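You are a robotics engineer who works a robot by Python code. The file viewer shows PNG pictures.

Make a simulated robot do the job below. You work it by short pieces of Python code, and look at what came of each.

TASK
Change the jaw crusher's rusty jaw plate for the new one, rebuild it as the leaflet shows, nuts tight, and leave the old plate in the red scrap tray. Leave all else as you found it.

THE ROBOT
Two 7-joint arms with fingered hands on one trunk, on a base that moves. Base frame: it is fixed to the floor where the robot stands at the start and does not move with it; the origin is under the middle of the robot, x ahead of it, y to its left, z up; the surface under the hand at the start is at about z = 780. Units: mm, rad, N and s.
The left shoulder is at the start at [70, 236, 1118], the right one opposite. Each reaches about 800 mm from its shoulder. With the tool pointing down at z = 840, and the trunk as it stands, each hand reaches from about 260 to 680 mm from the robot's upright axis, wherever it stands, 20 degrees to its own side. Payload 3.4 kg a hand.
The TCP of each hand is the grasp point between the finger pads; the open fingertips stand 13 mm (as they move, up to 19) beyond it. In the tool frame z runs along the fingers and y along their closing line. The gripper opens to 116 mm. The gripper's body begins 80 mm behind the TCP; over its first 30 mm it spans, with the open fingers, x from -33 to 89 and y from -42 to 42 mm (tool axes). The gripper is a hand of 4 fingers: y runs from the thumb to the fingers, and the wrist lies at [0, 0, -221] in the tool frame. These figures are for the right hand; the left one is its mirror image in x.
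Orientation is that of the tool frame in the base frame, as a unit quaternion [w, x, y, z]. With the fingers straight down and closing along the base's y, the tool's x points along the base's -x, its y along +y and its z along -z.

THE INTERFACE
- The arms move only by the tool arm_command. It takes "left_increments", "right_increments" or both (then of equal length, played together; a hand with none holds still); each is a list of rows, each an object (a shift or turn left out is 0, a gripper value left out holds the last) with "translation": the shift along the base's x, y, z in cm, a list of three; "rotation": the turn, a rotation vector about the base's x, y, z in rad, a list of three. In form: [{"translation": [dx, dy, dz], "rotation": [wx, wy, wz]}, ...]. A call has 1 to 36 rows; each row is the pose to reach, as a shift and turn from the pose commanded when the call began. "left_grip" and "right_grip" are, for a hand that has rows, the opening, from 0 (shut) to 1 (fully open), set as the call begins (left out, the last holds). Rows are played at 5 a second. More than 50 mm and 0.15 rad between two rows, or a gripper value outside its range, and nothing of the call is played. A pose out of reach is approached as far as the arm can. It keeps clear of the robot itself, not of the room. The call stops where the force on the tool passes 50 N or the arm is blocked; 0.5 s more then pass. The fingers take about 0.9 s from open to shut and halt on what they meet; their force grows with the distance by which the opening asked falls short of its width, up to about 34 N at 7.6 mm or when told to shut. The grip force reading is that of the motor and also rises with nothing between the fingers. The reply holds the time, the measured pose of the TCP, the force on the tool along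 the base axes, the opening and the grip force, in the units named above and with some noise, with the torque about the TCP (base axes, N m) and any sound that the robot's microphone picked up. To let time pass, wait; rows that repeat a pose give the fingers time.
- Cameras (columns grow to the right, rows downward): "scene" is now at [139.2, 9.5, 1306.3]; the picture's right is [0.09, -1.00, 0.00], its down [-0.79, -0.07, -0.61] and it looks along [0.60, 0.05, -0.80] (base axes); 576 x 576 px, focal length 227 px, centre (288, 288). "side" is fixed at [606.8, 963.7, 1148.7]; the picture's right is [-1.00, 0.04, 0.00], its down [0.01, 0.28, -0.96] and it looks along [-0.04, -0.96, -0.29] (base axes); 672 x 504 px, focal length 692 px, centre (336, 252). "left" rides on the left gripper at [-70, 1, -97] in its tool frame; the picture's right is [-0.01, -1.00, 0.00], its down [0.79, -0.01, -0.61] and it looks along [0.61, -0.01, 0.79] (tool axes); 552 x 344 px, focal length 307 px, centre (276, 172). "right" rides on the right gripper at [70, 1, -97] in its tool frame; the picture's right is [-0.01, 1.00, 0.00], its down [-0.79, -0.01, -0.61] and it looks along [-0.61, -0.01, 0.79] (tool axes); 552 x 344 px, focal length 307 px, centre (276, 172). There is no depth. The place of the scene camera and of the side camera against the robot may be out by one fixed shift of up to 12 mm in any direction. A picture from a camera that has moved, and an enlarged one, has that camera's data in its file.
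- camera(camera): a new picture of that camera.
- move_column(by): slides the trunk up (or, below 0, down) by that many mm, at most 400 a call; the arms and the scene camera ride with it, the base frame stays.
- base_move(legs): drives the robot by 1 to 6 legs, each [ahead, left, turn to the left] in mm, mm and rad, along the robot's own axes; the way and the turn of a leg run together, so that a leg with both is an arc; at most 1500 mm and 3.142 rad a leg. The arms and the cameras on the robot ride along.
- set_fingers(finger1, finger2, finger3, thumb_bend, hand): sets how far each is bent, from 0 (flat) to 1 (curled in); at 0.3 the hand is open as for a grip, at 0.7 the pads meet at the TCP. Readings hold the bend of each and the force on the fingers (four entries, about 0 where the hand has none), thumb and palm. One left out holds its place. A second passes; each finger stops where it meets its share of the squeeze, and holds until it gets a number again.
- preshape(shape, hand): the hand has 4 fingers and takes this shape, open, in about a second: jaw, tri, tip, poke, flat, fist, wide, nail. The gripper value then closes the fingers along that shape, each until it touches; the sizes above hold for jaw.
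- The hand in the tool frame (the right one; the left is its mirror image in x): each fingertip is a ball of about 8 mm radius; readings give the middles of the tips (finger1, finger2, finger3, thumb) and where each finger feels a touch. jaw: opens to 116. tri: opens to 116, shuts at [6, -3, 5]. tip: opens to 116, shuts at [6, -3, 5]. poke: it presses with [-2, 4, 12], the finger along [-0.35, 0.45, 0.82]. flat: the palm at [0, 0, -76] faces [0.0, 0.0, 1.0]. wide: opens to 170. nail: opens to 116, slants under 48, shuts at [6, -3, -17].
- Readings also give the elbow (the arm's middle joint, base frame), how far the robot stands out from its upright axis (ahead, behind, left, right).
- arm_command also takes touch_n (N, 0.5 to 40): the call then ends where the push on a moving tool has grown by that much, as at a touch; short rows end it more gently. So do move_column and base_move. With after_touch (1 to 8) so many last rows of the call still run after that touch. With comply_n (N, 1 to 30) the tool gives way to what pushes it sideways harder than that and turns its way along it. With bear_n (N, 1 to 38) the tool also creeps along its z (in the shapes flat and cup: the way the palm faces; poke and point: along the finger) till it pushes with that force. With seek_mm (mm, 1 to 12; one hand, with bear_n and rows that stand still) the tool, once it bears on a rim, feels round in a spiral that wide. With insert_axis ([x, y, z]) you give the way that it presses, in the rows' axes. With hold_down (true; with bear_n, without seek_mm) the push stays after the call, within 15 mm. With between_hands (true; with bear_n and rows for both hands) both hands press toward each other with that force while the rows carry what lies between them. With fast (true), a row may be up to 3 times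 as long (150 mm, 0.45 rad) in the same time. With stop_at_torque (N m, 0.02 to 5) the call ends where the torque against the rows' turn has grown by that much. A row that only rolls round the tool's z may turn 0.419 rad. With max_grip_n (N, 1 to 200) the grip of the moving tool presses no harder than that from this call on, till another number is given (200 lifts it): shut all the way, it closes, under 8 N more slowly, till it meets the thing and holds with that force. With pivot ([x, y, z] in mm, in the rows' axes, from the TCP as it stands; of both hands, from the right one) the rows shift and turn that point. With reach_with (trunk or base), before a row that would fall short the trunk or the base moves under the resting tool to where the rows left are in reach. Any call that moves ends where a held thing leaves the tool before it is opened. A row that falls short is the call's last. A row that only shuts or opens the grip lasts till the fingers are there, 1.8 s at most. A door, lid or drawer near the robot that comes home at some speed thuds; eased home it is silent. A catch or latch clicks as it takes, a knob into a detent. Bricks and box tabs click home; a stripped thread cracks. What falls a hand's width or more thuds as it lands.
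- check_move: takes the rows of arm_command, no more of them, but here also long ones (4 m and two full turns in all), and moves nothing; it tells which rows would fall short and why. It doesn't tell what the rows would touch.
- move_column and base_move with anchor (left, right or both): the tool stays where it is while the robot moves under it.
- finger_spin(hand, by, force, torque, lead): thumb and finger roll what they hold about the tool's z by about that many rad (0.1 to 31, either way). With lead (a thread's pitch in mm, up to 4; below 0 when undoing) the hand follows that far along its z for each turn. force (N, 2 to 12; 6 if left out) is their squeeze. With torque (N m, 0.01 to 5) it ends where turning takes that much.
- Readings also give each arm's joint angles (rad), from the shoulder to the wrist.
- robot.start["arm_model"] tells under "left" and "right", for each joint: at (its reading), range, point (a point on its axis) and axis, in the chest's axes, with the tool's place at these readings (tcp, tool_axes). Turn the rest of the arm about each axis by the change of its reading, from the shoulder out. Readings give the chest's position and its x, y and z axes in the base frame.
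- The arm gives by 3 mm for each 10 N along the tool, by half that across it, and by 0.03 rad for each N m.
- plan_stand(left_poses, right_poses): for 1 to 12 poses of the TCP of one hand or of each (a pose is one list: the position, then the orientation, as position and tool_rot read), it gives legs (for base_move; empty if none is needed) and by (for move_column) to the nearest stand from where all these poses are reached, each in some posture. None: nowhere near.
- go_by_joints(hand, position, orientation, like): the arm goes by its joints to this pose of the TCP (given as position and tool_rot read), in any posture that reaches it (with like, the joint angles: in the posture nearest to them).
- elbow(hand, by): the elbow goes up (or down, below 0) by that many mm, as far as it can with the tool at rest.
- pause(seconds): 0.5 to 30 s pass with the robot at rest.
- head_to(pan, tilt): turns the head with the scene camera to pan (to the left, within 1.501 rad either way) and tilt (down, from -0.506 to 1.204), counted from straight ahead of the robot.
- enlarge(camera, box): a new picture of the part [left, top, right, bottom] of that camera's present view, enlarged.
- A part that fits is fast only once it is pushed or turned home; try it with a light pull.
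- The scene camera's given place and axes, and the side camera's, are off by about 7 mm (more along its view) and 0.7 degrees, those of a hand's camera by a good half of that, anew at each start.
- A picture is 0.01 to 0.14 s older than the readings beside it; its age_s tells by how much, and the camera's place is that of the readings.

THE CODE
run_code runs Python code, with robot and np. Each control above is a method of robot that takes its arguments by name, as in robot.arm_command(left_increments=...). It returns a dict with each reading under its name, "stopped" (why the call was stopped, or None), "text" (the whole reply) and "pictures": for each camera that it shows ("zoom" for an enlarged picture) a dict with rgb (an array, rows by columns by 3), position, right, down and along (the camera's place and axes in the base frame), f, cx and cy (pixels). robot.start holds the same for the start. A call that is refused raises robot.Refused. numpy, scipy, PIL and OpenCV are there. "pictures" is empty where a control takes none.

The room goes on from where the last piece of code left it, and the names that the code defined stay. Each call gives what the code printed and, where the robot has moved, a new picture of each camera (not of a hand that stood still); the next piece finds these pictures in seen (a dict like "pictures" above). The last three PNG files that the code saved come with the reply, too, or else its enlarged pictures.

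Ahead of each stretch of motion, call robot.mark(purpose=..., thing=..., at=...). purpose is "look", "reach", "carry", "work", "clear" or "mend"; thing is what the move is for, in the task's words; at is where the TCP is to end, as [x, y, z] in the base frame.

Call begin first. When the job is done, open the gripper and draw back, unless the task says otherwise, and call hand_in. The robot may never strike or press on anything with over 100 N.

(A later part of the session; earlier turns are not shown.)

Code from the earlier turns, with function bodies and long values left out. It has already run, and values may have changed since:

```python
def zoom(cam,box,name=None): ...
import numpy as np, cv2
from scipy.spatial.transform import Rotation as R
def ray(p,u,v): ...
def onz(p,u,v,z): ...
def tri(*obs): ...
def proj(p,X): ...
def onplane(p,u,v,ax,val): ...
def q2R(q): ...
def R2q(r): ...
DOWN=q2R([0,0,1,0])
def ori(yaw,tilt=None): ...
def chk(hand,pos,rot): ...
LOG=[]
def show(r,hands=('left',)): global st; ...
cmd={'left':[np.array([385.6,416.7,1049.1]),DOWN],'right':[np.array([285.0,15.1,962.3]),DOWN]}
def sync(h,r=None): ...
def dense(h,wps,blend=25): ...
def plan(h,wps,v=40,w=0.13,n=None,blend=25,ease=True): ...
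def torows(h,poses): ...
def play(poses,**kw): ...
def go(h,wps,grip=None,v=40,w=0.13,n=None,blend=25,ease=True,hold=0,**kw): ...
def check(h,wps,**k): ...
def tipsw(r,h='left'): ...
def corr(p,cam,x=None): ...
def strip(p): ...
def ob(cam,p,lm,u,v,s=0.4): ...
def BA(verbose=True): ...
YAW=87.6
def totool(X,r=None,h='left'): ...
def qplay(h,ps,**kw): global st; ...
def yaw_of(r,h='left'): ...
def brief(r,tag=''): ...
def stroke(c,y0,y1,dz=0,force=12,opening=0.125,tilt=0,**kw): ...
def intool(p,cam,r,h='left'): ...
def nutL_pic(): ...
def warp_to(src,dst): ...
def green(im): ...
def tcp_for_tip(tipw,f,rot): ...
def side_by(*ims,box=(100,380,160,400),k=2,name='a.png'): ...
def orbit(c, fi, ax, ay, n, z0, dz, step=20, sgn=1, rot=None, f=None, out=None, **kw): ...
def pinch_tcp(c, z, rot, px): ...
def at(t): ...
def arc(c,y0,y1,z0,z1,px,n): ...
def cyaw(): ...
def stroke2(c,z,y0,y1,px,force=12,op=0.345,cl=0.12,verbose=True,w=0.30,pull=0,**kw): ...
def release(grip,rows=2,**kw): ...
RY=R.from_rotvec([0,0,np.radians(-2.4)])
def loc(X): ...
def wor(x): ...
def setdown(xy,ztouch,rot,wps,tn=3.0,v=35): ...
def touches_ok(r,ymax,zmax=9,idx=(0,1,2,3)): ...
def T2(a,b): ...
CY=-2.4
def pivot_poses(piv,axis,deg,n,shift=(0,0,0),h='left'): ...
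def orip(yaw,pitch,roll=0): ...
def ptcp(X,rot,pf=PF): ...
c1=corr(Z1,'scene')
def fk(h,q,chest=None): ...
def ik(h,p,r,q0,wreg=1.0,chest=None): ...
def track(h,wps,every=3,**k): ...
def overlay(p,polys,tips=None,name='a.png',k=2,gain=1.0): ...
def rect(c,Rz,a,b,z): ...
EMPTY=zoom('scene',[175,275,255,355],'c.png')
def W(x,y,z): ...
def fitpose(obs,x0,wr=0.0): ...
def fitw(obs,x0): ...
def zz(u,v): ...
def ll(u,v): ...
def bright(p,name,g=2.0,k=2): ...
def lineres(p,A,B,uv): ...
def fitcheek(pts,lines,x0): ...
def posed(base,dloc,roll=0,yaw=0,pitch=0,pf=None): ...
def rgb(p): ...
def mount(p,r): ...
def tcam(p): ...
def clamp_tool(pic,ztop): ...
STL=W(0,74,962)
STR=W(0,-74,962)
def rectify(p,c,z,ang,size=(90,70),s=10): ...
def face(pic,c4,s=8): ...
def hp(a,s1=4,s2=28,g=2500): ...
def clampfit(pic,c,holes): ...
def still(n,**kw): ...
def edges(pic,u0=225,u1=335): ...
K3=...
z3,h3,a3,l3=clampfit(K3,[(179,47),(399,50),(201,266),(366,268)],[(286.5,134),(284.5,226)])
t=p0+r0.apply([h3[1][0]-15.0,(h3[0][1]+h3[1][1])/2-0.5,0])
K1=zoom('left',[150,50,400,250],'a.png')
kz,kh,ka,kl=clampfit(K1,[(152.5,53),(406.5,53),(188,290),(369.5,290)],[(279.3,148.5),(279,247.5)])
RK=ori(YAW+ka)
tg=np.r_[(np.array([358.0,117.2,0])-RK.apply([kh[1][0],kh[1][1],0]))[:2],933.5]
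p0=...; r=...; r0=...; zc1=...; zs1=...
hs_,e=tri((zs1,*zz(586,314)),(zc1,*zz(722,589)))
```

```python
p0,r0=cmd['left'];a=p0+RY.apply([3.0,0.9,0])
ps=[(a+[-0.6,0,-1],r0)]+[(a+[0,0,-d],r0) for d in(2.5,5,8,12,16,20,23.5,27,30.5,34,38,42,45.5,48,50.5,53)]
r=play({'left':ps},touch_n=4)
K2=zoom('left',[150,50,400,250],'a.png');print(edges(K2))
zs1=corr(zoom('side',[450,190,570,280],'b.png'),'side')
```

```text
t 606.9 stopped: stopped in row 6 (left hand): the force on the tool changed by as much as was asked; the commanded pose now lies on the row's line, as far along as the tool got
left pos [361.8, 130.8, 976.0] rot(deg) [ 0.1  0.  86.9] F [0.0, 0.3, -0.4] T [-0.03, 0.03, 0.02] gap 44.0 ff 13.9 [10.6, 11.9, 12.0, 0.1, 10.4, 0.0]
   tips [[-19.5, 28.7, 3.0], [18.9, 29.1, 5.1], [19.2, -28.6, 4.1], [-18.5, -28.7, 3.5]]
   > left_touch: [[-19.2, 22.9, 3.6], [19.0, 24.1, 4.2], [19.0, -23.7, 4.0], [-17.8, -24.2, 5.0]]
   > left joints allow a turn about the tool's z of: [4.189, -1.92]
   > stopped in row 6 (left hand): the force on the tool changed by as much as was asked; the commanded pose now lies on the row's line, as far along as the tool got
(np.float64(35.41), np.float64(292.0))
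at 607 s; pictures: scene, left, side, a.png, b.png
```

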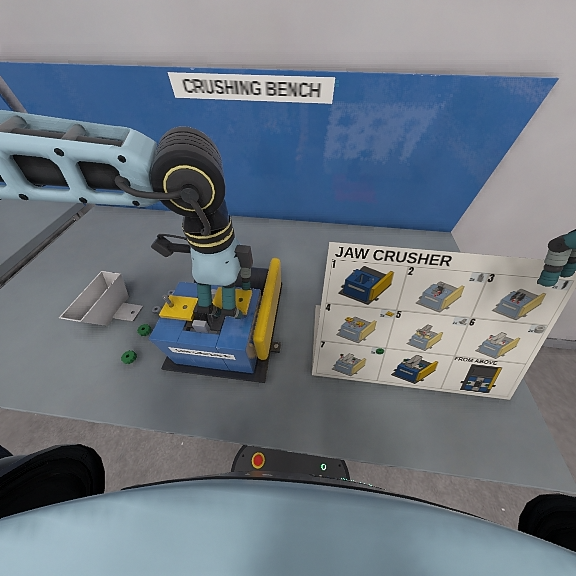

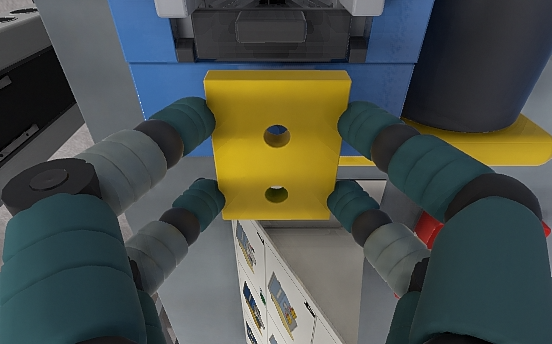

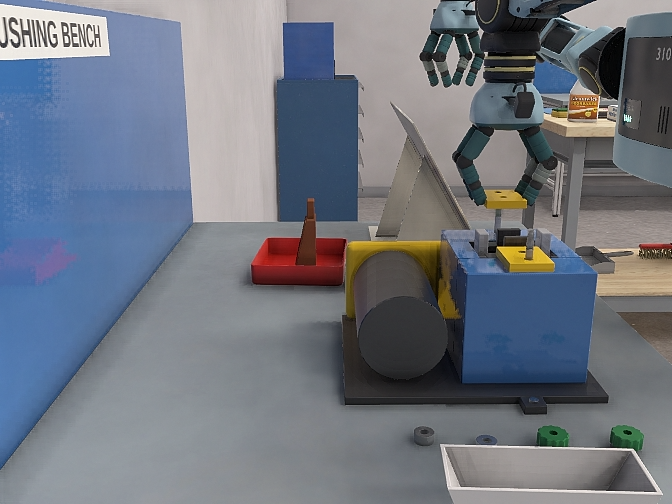

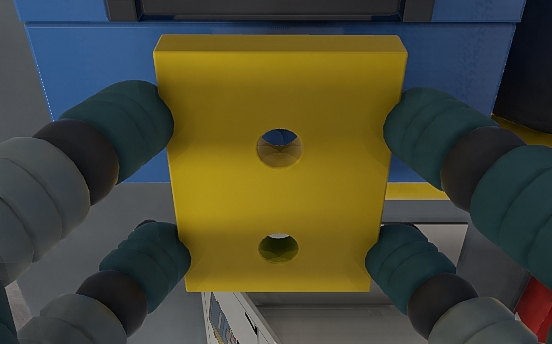

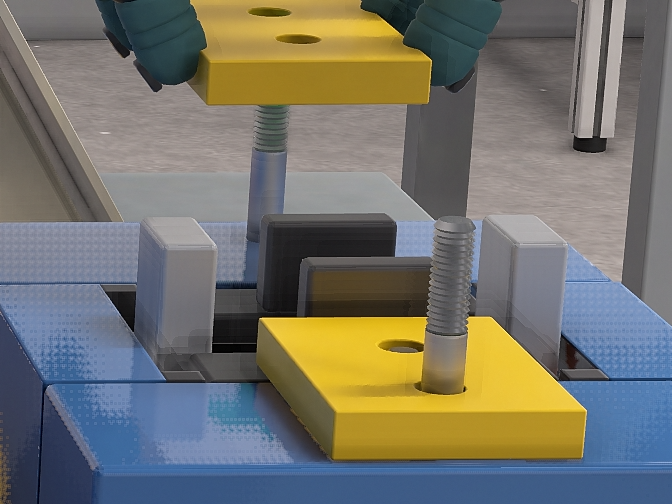

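```python
def holeR(box_s=[450,160,570,250],box_c=[190,260,270,340]):
    zs=corr(zoom('side',box_s),'side');zc=corr(zoom('scene',box_c),'scene');bright(zs,'b.png',1.2,1);bright(zc,'c.png',1.2,1);return zs,zc
zs1,zc1=holeR()
def darkblob(p,uv,r=(30,14)):
    a=p['rgb'].astype(float);y=(a[...,0]+a[...,1])/2;u,v=map(int,uv);w=y[v-r[1]:v+r[1]+1,u-r[0]:u+r[0]+1]
    return w
print(cmd['left'][0])
```

```text
[361.8 130.8 976. ]
at 607 s; pictures: b.png, c.png
```

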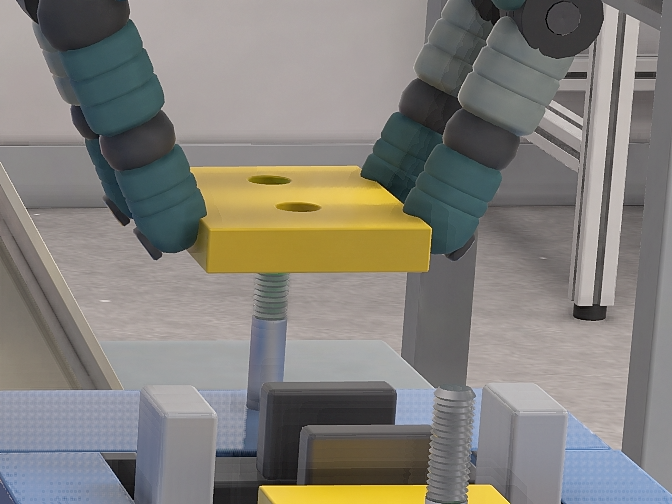

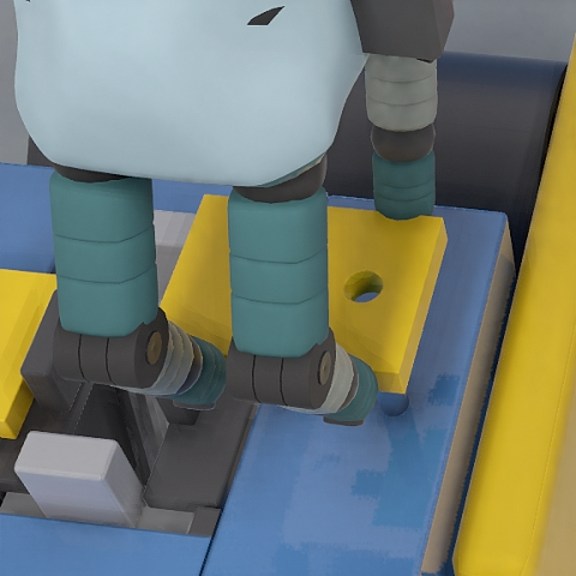

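```python
hs_,e=tri((zs1,269.5,180),(zc1,363.5,286));print('stud hole',loc(hs_),e)
d=np.array([0.25,-74.0,0])-loc(hs_);d[2]=0;print(d)
p0,r0=cmd['left'];a=p0+RY.apply(d*0.8)
r=play({'left':[(p0+[0,0,1.2],r0),(a+[0,0,1.2],r0),(a+[0,0,0.8],r0)]})
zs1,zc1=holeR()
```

```text
stud hole [  2.5 -73.2 972.1] [0.1, 0.1]
[-2.2 -0.8  0. ]
t 608.2 stopped: None
left pos [360.7, 133.1, 976.8] rot(deg) [ 0.1 -0.3 86.9] F [0.2, 0.2, -2.8] T [0.01, 0.02, 0.03] gap 44.0 ff 14.4 [10.5, 11.8, 11.9, 0.0, 10.4, 0.1]
   tips [[-19.5, 28.7, 3.0], [18.9, 29.1, 5.1], [19.2, -28.6, 4.1], [-18.5, -28.7, 3.5]]
   > left_touch: [[-19.4, 23.4, 3.7], [19.1, 24.2, 4.8], [18.9, -23.6, 3.4], [-18.2, -24.3, 4.1]]
   > left joints allow a turn about the tool's z of: [4.189, -1.92]
at 608 s; pictures: scene, side, b.png, c.png
```

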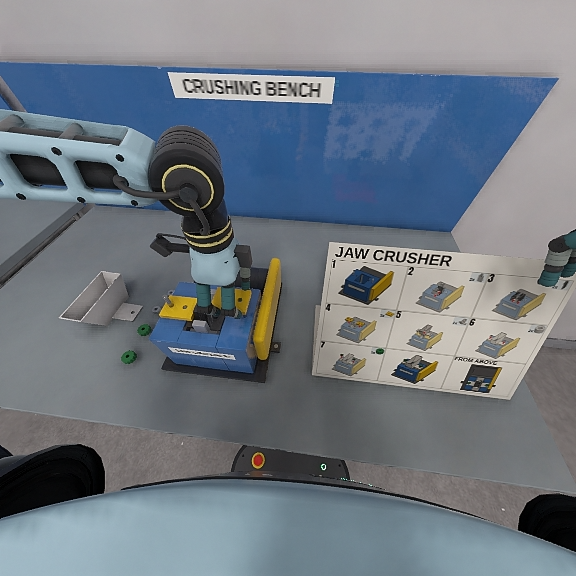

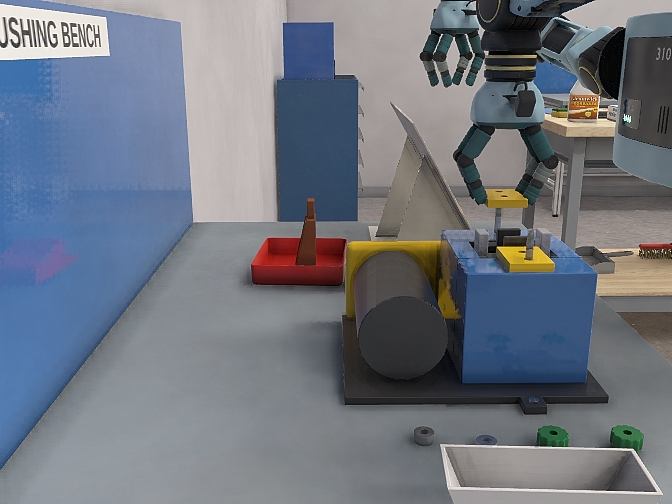

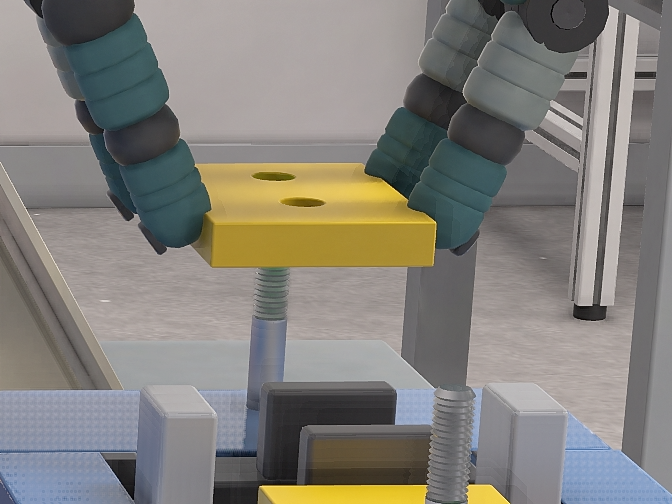

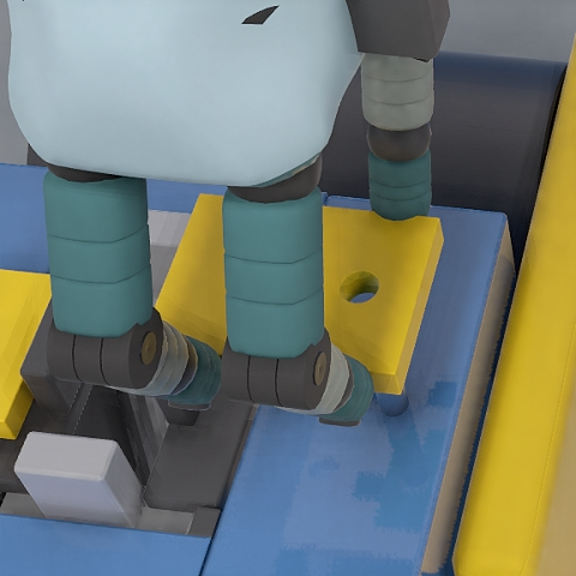

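```python
hs_,e=tri((zs1,273.5,176.3),(zc1,359.5,286.3));print('stud hole',loc(hs_),e)
d=np.array([0.25,-74.0,0])-loc(hs_);d[2]=0;print(d)
p0,r0=cmd['left'];a=p0+RY.apply(d)
ps=[(a,r0)]+[(a+[0,0,-d],r0) for d in(1,3,6,10,14,18,21,24,27,30,34,38,41,44,46.5,49)]
r=play({'left':ps},touch_n=4)
K2=zoom('left',[150,50,400,250],'a.png');print(edges(K2))
zs1=corr(zoom('side',[450,170,570,260],'b.png'),'side')
```

```text
stud hole [  1.8 -72.6 973. ] [0.2, 0.2]
[-1.5 -1.4  0. ]
t 610.9 stopped: stopped in row 11 (left hand): the force on the tool changed by as much as was asked; the commanded pose now lies on the row's line, as far along as the tool got
left pos [359.3, 131.0, 953.1] rot(deg) [ 0.1 -0.1 86.9] F [0.8, -0.6, -0.5] T [-0.01, 0.03, 0.02] gap 44.0 ff 13.9 [10.3, 11.7, 12.2, 0.0, 10.6, 0.1]
   tips [[-19.5, 28.7, 3.0], [18.9, 29.1, 5.1], [19.2, -28.6, 4.1], [-18.5, -28.7, 3.5]]
   > left_touch: [[-19.0, 23.5, 3.7], [18.9, 24.0, 4.4], [19.0, -23.6, 4.0], [-17.8, -24.2, 4.4]]
   > left joints allow a turn about the tool's z of: [4.189, -1.92]
   > stopped in row 11 (left hand): the force on the tool changed by as much as was asked; the commanded pose now lies on the row's line, as far along as the tool got
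(np.float64(35.0), np.float64(291.99))
at 611 s; pictures: scene, left, side, a.png, b.png
```

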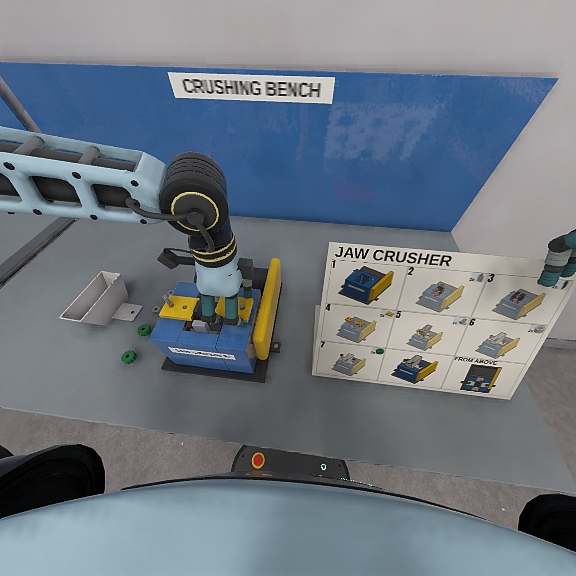

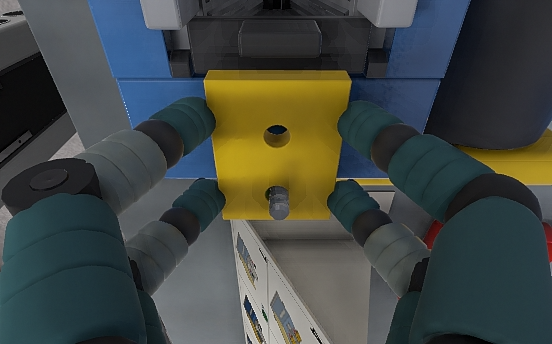

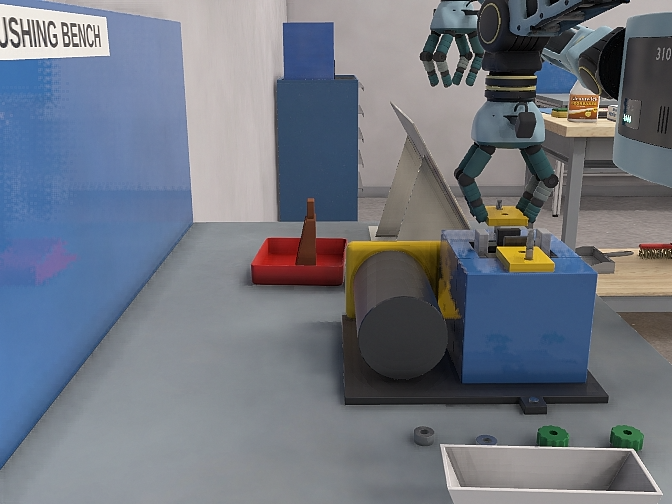

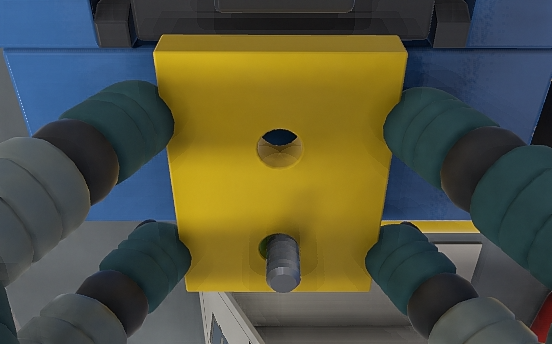

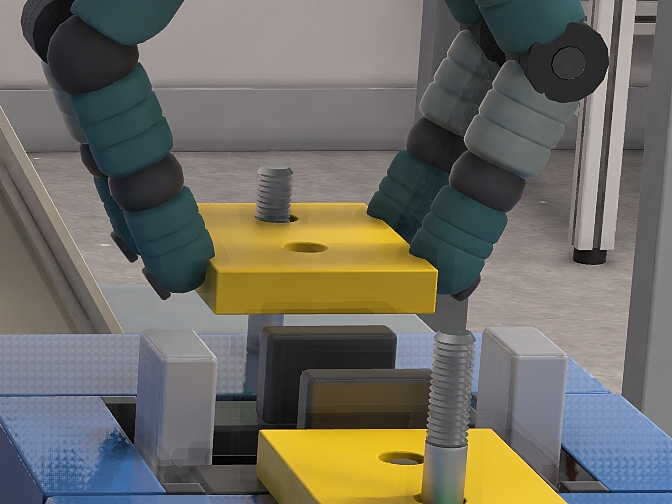

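```python
p0,r0=cmd['left'];a=p0+RY.apply([0.9,0.3,0])
ps=[(a+[0,0,0.8],r0),(a+[0,0,0.2],r0)]+[(a+[0,0,-d],r0) for d in(2,5,8.5,12,15,18,20.5,23,25)]
r=play({'left':ps},touch_n=5)
K2=zoom('left',[150,50,400,250],'a.png');print(edges(K2))
zs1=corr(zoom('side',[450,190,570,280],'b.png'),'side')
```

```text
t 613.8 stopped: stopped in row 11 (left hand): the force on the tool changed by as much as was asked; the commanded pose now lies on the row's line, as far along as the tool got
left pos [358.1, 132.5, 933.0] rot(deg) [ 0.1 -0.1 86.9] F [1.2, -0.8, -1.3] T [-0.03, -0.03, -0.01] gap 44.0 ff 13.7 [10.8, 11.8, 12.9, 0.0, 10.7, 0.0]
   tips [[-19.5, 28.7, 3.0], [18.9, 29.1, 5.1], [19.2, -28.6, 4.1], [-18.5, -28.7, 3.5]]
   > left_touch: [[-18.2, 24.4, 4.2], [19.2, 24.6, 4.4], [18.5, -25.5, 5.3], [-17.7, -24.0, 4.4]]
   > left joints allow a turn about the tool's z of: [4.189, -1.745]
   > stopped in row 11 (left hand): the force on the tool changed by as much as was asked; the commanded pose now lies on the row's line, as far along as the tool got
(np.float64(54.72), np.float64(291.14))
at 614 s; pictures: scene, left, side, a.png, b.png
```

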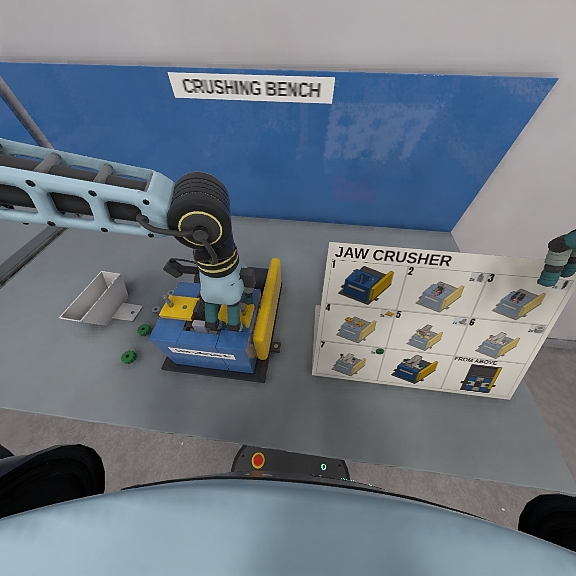

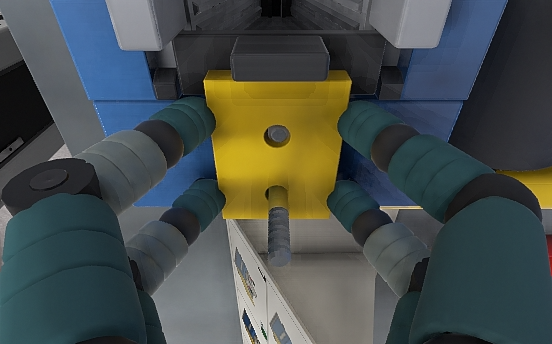

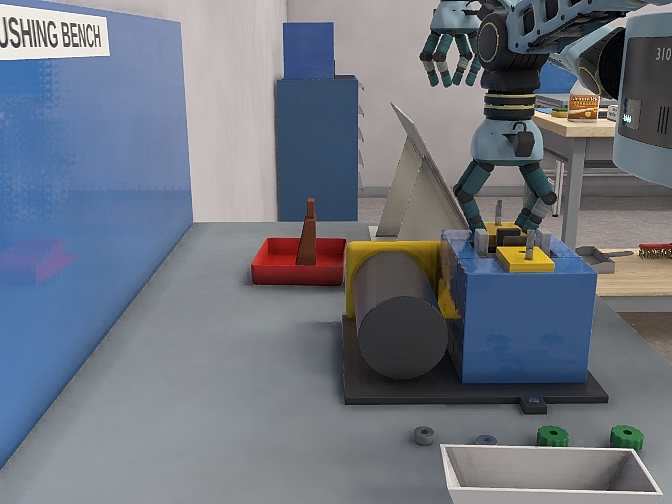

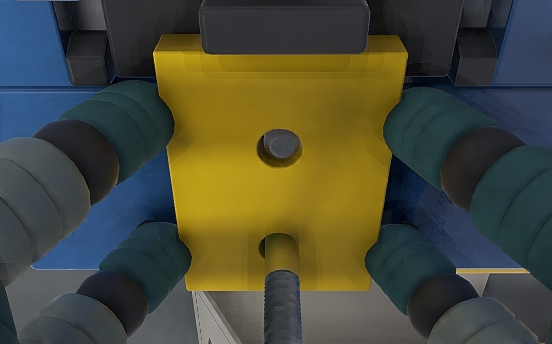

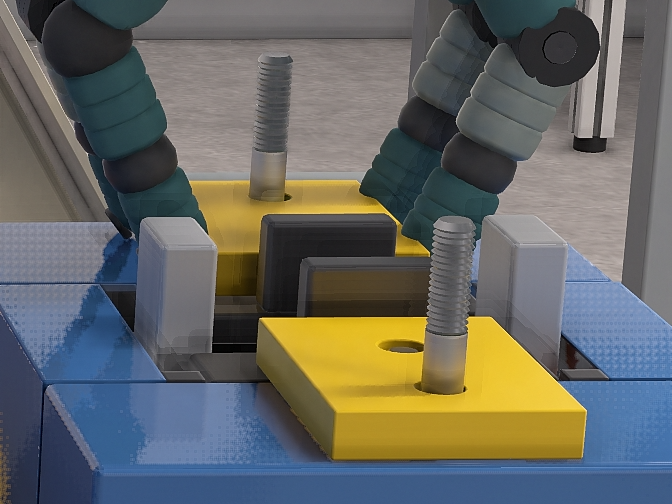

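```python
robot.mark(purpose='clear',thing='right clamp',at=[360,135,990])
p0,r0=cmd['left']
r=qplay('left',[(p0+[0,0,0.5],r0)]*2,left_grip=0.49);brief(r)
if max(r['left_finger forces'])>1.5: r=release(0.49,1)
zc1=corr(zoom('scene',[50,250,150,350]),'scene');bright(zc1,'a.png',1.0)
zs1=corr(zoom('side',[430,390,672,504]),'side');bright(zs1,'b.png',1.0)
for l in LOG:
    if 322<l['time']<352: print(l['time'],l['left_position'],np.degrees((q2R(l['left_tool_rot'])*DOWN.inv()).as_euler('ZYX')),l['left_contact_force'],l['left_finger_gap'])
```

```text
t 615.0 [357.8 132.9 933.2] yaw 86.9 F [0.5, -1.1, 0.1] T [0.0, 0.02, 0.0] gap 56.1 [0.0, 0.0, 0.1, 0.0, 0.1, 0.0]   
323.8 [358.8, 98.1, 975.0] [87.6  0.2  0.2] [0.2, 0.6, -0.2] 14.1
326.2 [359.2, 98.5, 960.5] [87.6  0.1  0.2] [-0.6, 0.5, 1.5] 25.8
327.8 [357.8, 97.5, 960.2] [87.6 -0.  -0.5] [0.2, 0.7, 1.0] 13.8
327.8 [357.8, 97.5, 960.2] [87.6 -0.  -0.5] [0.2, 0.7, 1.0] 13.8
329.3 [357.7, 97.3, 984.3] [87.6 -0.  -0.5] [-0.6, 0.0, -0.7] 14.3
333.2 [491.0, 375.4, 805.4] [87.6  0.1 -0.1] [-0.3, -0.1, -0.1] 10.3
335.1 [491.8, 376.9, 793.7] [87.6  0.1 -0.1] [-0.2, 0.5, 0.4] 10.4
336.7 [491.3, 375.2, 829.2] [87.6  0.1 -0.1] [0.3, 0.6, 0.4] 10.4
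340.5 [361.0, 192.1, 989.2] [-2.2  0.  -4. ] [-0.9, -0.2, 0.5] 82.8
341.6 [360.8, 194.6, 988.4] [-2.2  0.  -4. ] [-0.1, 0.5, 0.3] 52.0
341.6 [360.8, 194.6, 988.4] [-2.2  0.  -4. ] [-0.1, 0.5, 0.3] 52.0
344.1 [361.7, 193.5, 1028.5] [-2.2  0.   0.1] [-0.3, 0.3, -2.9] 52.0
347.8 [429.8, 539.8, 845.7] [-2.3  0.2 -0. ] [0.3, 0.5, -2.1] 51.8
350.0 [429.6, 540.2, 832.8] [-2.2 -0.1  0.1] [0.3, 0.7, -2.2] 51.9
351.0 [428.4, 540.6, 831.8] [-2.2 -0.1  0.1] [-0.1, 0.4, 0.2] 68.9
at 615 s; pictures: scene, left, side, a.png, b.png
```

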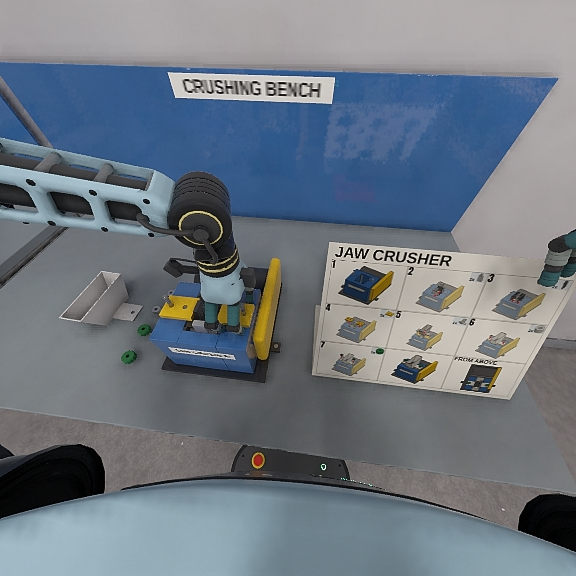

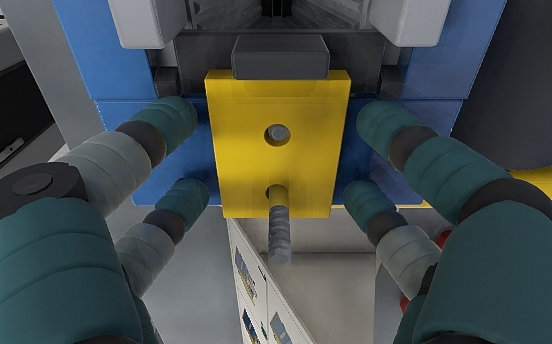

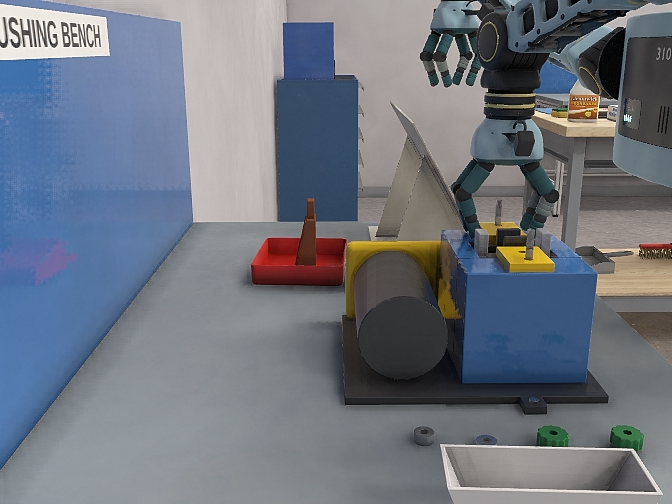

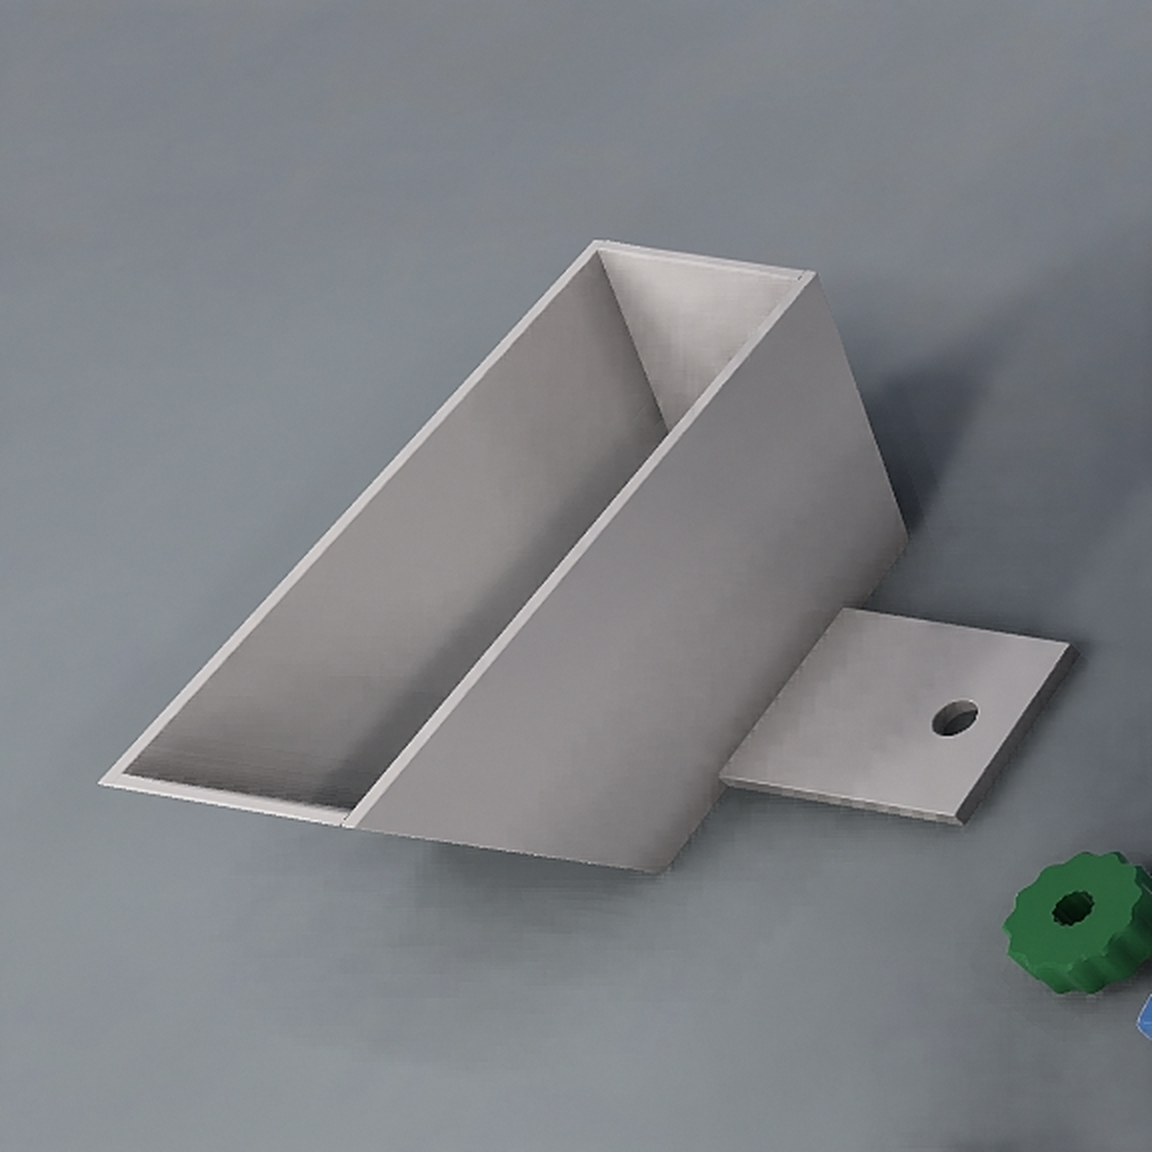

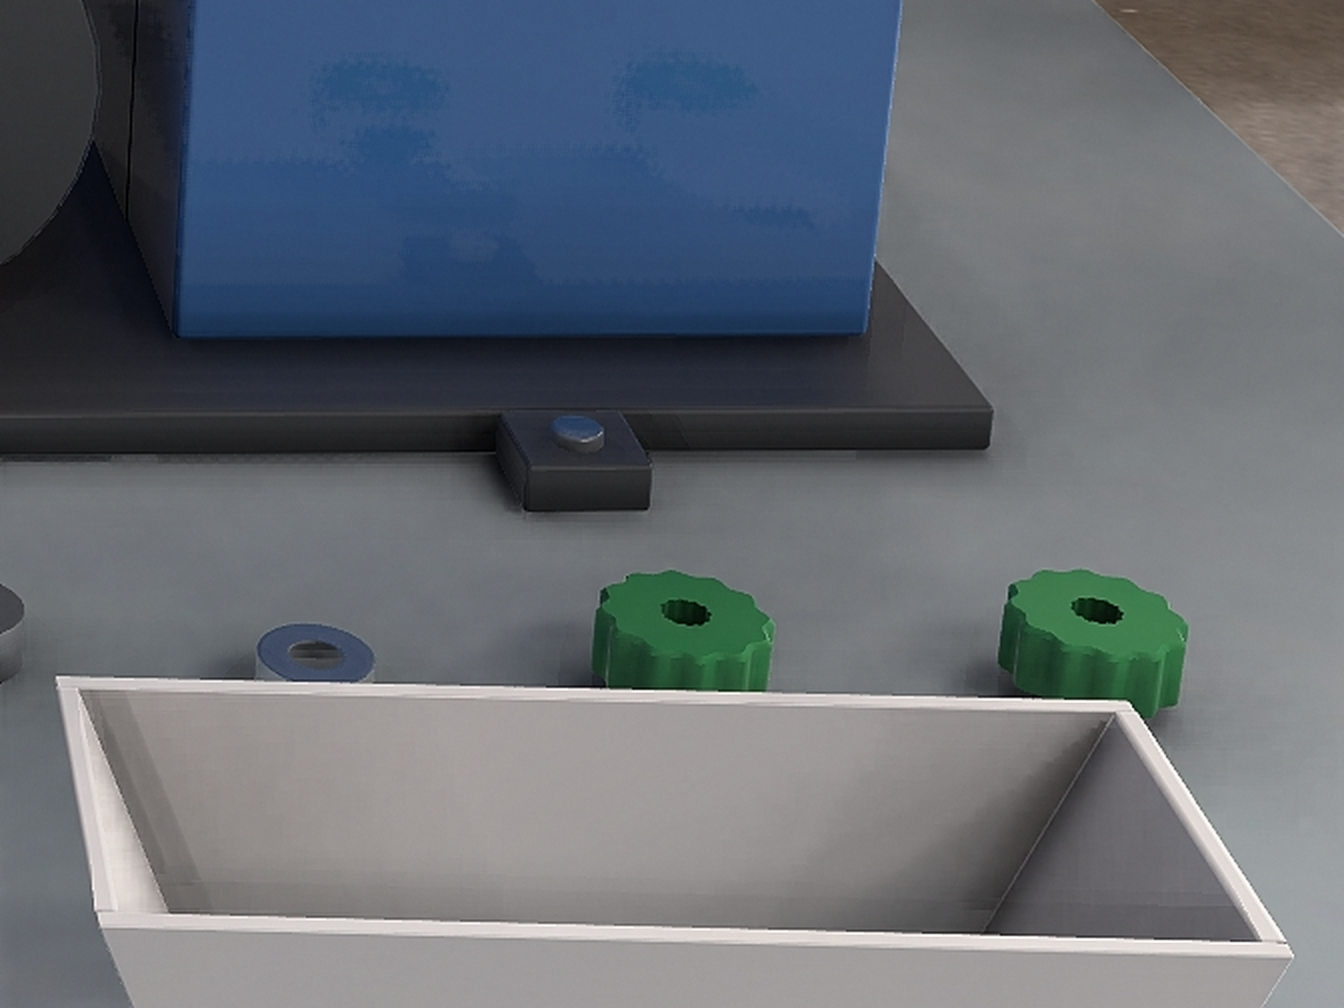

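```python
cs=[]
for a,b in (((597,239),(99,927)),((817,272),(57,677)),((354,828),(1130,702)),((98,784),(1294,957))):
    X,e=tri((zc1,*zz(*a)),(zs1,*zz(*b)));cs.append(X);print(X,e)
HC=np.mean(cs,axis=0);d=cs[0]+cs[1]-cs[2]-cs[3];hy=np.degrees(np.arctan2(d[1],d[0]));print(HC,hy,np.linalg.norm(d)/2)
hh=onz(zc1,*zz(955,718),786);print('hole',R.from_rotvec([0,0,np.radians(-hy)]).apply(hh-HC))
RH=ori(hy);gH=np.r_[HC[:2],HC[2]-14]
p0,r0=cmd['left']
w=[(p0+[0,0,60],r0,22),(np.array([392,330,1005.]),ori(45),70),(gH+[-4,-25,105],ori(hy+5),40),(gH+[0,0,38],RH)]
c=check('left',w+[(gH,RH)]);print(c)
if 'every row' in c:
    robot.mark(purpose='reach',thing='hopper',at=[float(x) for x in gH])
    r=go('left',w,v=38,grip=0.62)
    zoom('scene',[150,270,260,370],'a.png')
```

```text
[507.  550.8 849.3] [0.1, 0.1]
[501.3 493.5 849.3] [0.1, 0.1]
[352.9 507.6 849.6] [0.2, 0.2]
[358.5 565.1 849.8] [0.4, 0.4]
[429.9 529.2 849.5] -5.446957971873138 149.1838031115045
hole [ -1.3 -74.9 -63.5]
every row is in reach
left fingertips at the last pose, as now bent (base frame): [[453.0, 562.0, 831.0], [415.0, 566.0, 831.0], [408.0, 493.0, 831.0], [445.0, 490.0, 831.0]]
t 619.6 stopped: None
left pos [429.7, 530.1, 870.1] rot(deg) [-0.1  0.  -5.4] F [-0.5, 0.1, 0.4] T [-0.01, -0.02, 0.01] gap 71.7 ff 0.1 [0.0, 0.0, 0.1, 0.0, 0.0, 0.0]
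   tips [[-18.4, 43.3, 4.0], [19.4, 43.7, 3.9], [19.5, -42.4, 3.9], [-17.6, -43.7, 4.1]]
   > left joints allow a turn about the tool's z of: [1.222, -4.538]
at 620 s; pictures: scene, left, side, a.png
```

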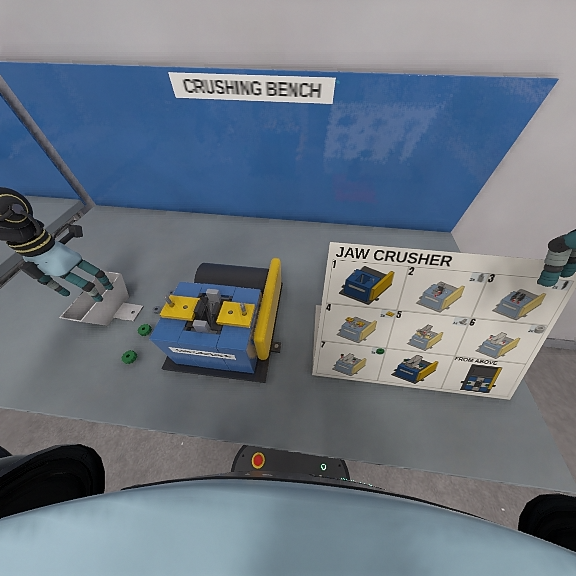

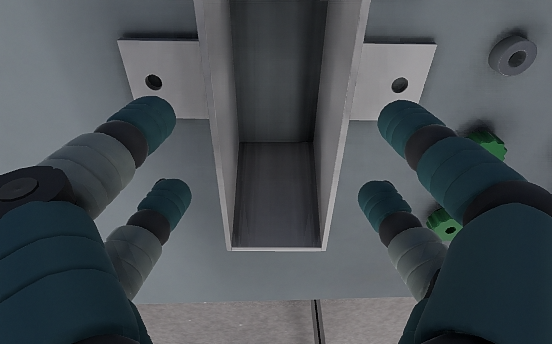

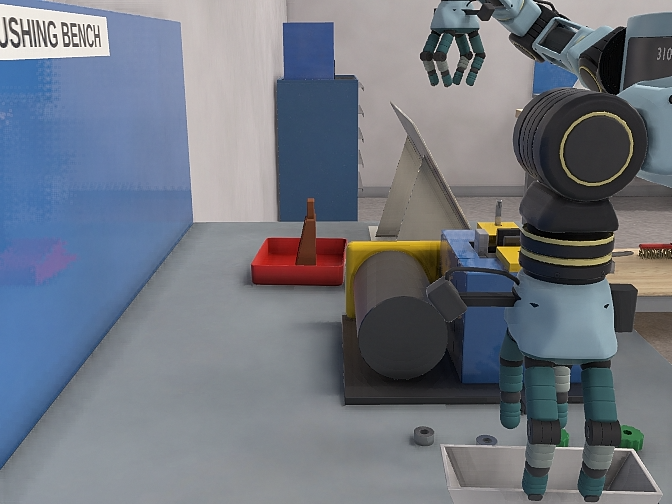

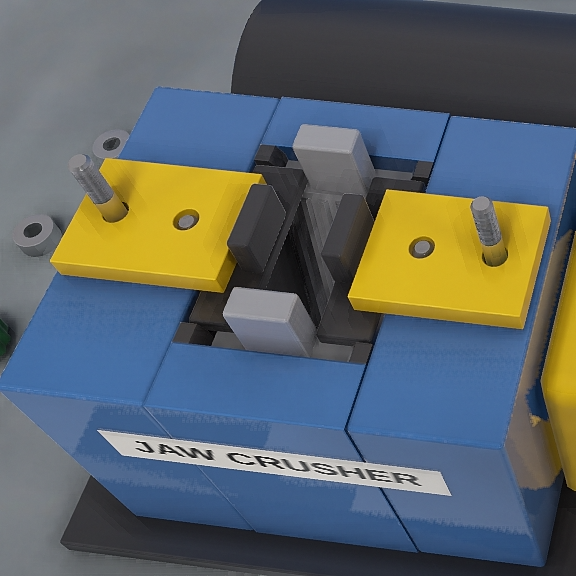

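```python
p0,r0=cmd['left']
r=go('left',[(gH+[0,-0.5,0],RH)],v=12)
p0,r0=cmd['left']
r=qplay('left',[(p0.copy(),r0)]*3,left_grip=0.40,max_grip_n=20);brief(r);print(r.get('left_touch'))
H1=robot.camera(camera='left')['pictures']['left']
HL=zoom('left',[40,90,140,170],'a.png');HR=zoom('left',[415,90,515,170],'b.png')
```

```text
t 621.3 stopped: None
left pos [431.5, 527.0, 833.1] rot(deg) [-0.1  0.  -5.4] F [0.8, 0.6, 0.5] T [0.04, 0.0, 0.0] gap 71.7 ff 0.2 [0.1, 0.1, 0.1, 0.0, 0.0, 0.1]
   tips [[-18.4, 43.3, 4.0], [19.4, 43.7, 3.9], [19.5, -42.4, 3.9], [-17.6, -43.7, 4.1]]
   > left joints allow a turn about the tool's z of: [1.222, -4.712]
 t 623.1 [431.9 528.  834. ] yaw -5.4 F [-0.3, 0.1, -0.4] T [0.06, 0.02, 0.01] gap 52.1 [17.0, 16.7, 16.4, 0.0, 17.3, 0.1]   
[[-19.3, 28.2, 5.3], [19.3, 29.6, 5.0], [18.8, -29.1, 4.9], [-19.5, -28.6, 3.5]]
at 623 s; pictures: scene, left, side, a.png, b.png
```

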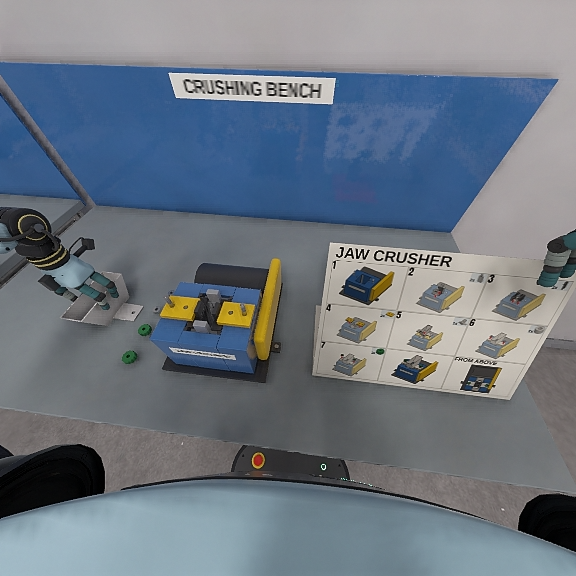

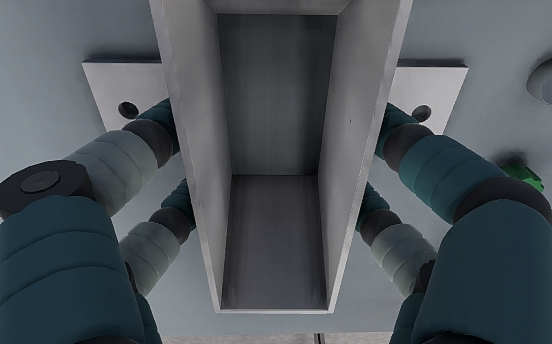

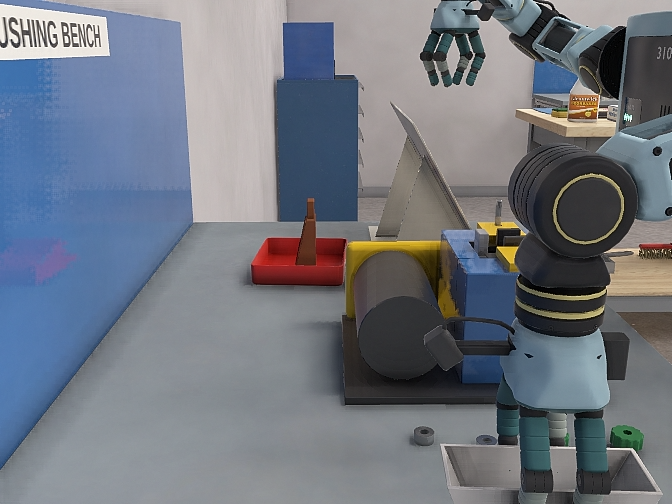

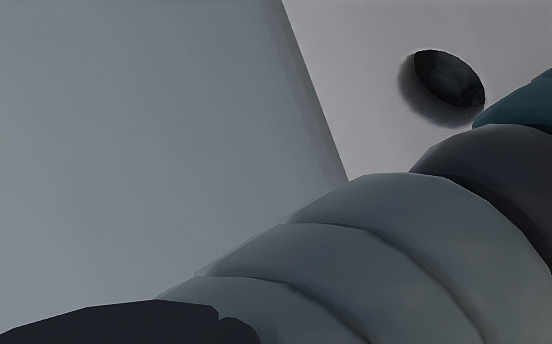

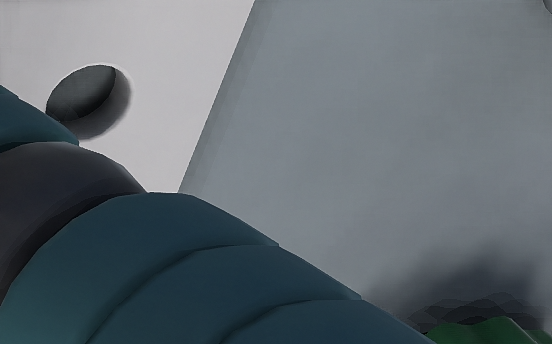

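```python
pl,pr=tcam(HL),tcam(HR)
hz=min(np.arange(35,65,.05),key=lambda z:abs(np.linalg.norm(onz(pl,442,90,z)-onz(pr,89,102,z))-148))
hl,hr=onz(pl,442,90,hz),onz(pr,89,102,hz);hm=(hl+hr)/2;ha=np.degrees(np.arctan2(hl[0]-hr[0],hl[1]-hr[1]));print(hz,hl,hr,hm,ha)
# world yaw of the hole line = hand yaw + ha
RHI=ori(CY-ha);tg=np.r_[(W(0.2,0,0)-RHI.apply([hm[0],hm[1],0]))[:2],934+hz];print(tg, RHI.apply(hl)+tg, RHI.apply(hr)+tg,STL,STR)
robot.mark(purpose='carry',thing='hopper',at=[float(x) for x in tg])
p0,r0=cmd['left']
w=[(p0+[0,0,70],r0,35),(np.array([410,470,1040.]),RHI,60),(tg+[2,25,62],RHI,22),(tg+[0,0,40],RHI)]
c=check('left',w,v=32);print(c)
if 'every row' in c: r=go('left',w,v=32)
H2=robot.camera(camera='left')['pictures']['left']
zs1=corr(zoom('side',[440,170,600,290]),'side');zc1=corr(zoom('scene',[140,245,270,345]),'scene')
bright(zs1,'b.png',1.0);bright(zc1,'c.png',1.0)
```

```text
49.74999999999916 [ 0.4 74.8 49.7] [  0.4 -73.2  49.7] [ 0.4  0.8 49.7] 0.02125269902633501
[361.5 189.8 983.7] [364.3 264.5 934. ] [358.1 116.7 934. ] [364.1 264.5 962. ] [357.9 116.7 962. ]
every row is in reach
left fingertips at the last pose, as now bent (base frame): [[383.0, 222.0, 1018.0], [345.0, 223.0, 1018.0], [342.0, 155.0, 1018.0], [380.0, 154.0, 1019.0]]
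t 627.9 stopped: None
left pos [364.2, 188.8, 1025.6] rot(deg) [-0.1  0.  -2.4] F [0.4, 0.0, -2.4] T [0.01, 0.04, -0.03] gap 52.1 ff 20.3 [17.2, 16.9, 16.6, 0.0, 17.5, 0.1]
   tips [[-19.3, 33.7, 5.1], [19.2, 34.3, 4.9], [18.9, -34.0, 5.6], [-18.8, -33.7, 3.7]]
   > left_touch: [[-19.5, 28.7, 5.4], [18.5, 28.7, 4.6], [19.3, -29.5, 5.3], [-19.4, -29.4, 3.8]]
   > left joints allow a turn about the tool's z of: [2.443, -3.84]
at 628 s; pictures: scene, left, side, b.png, c.png
```

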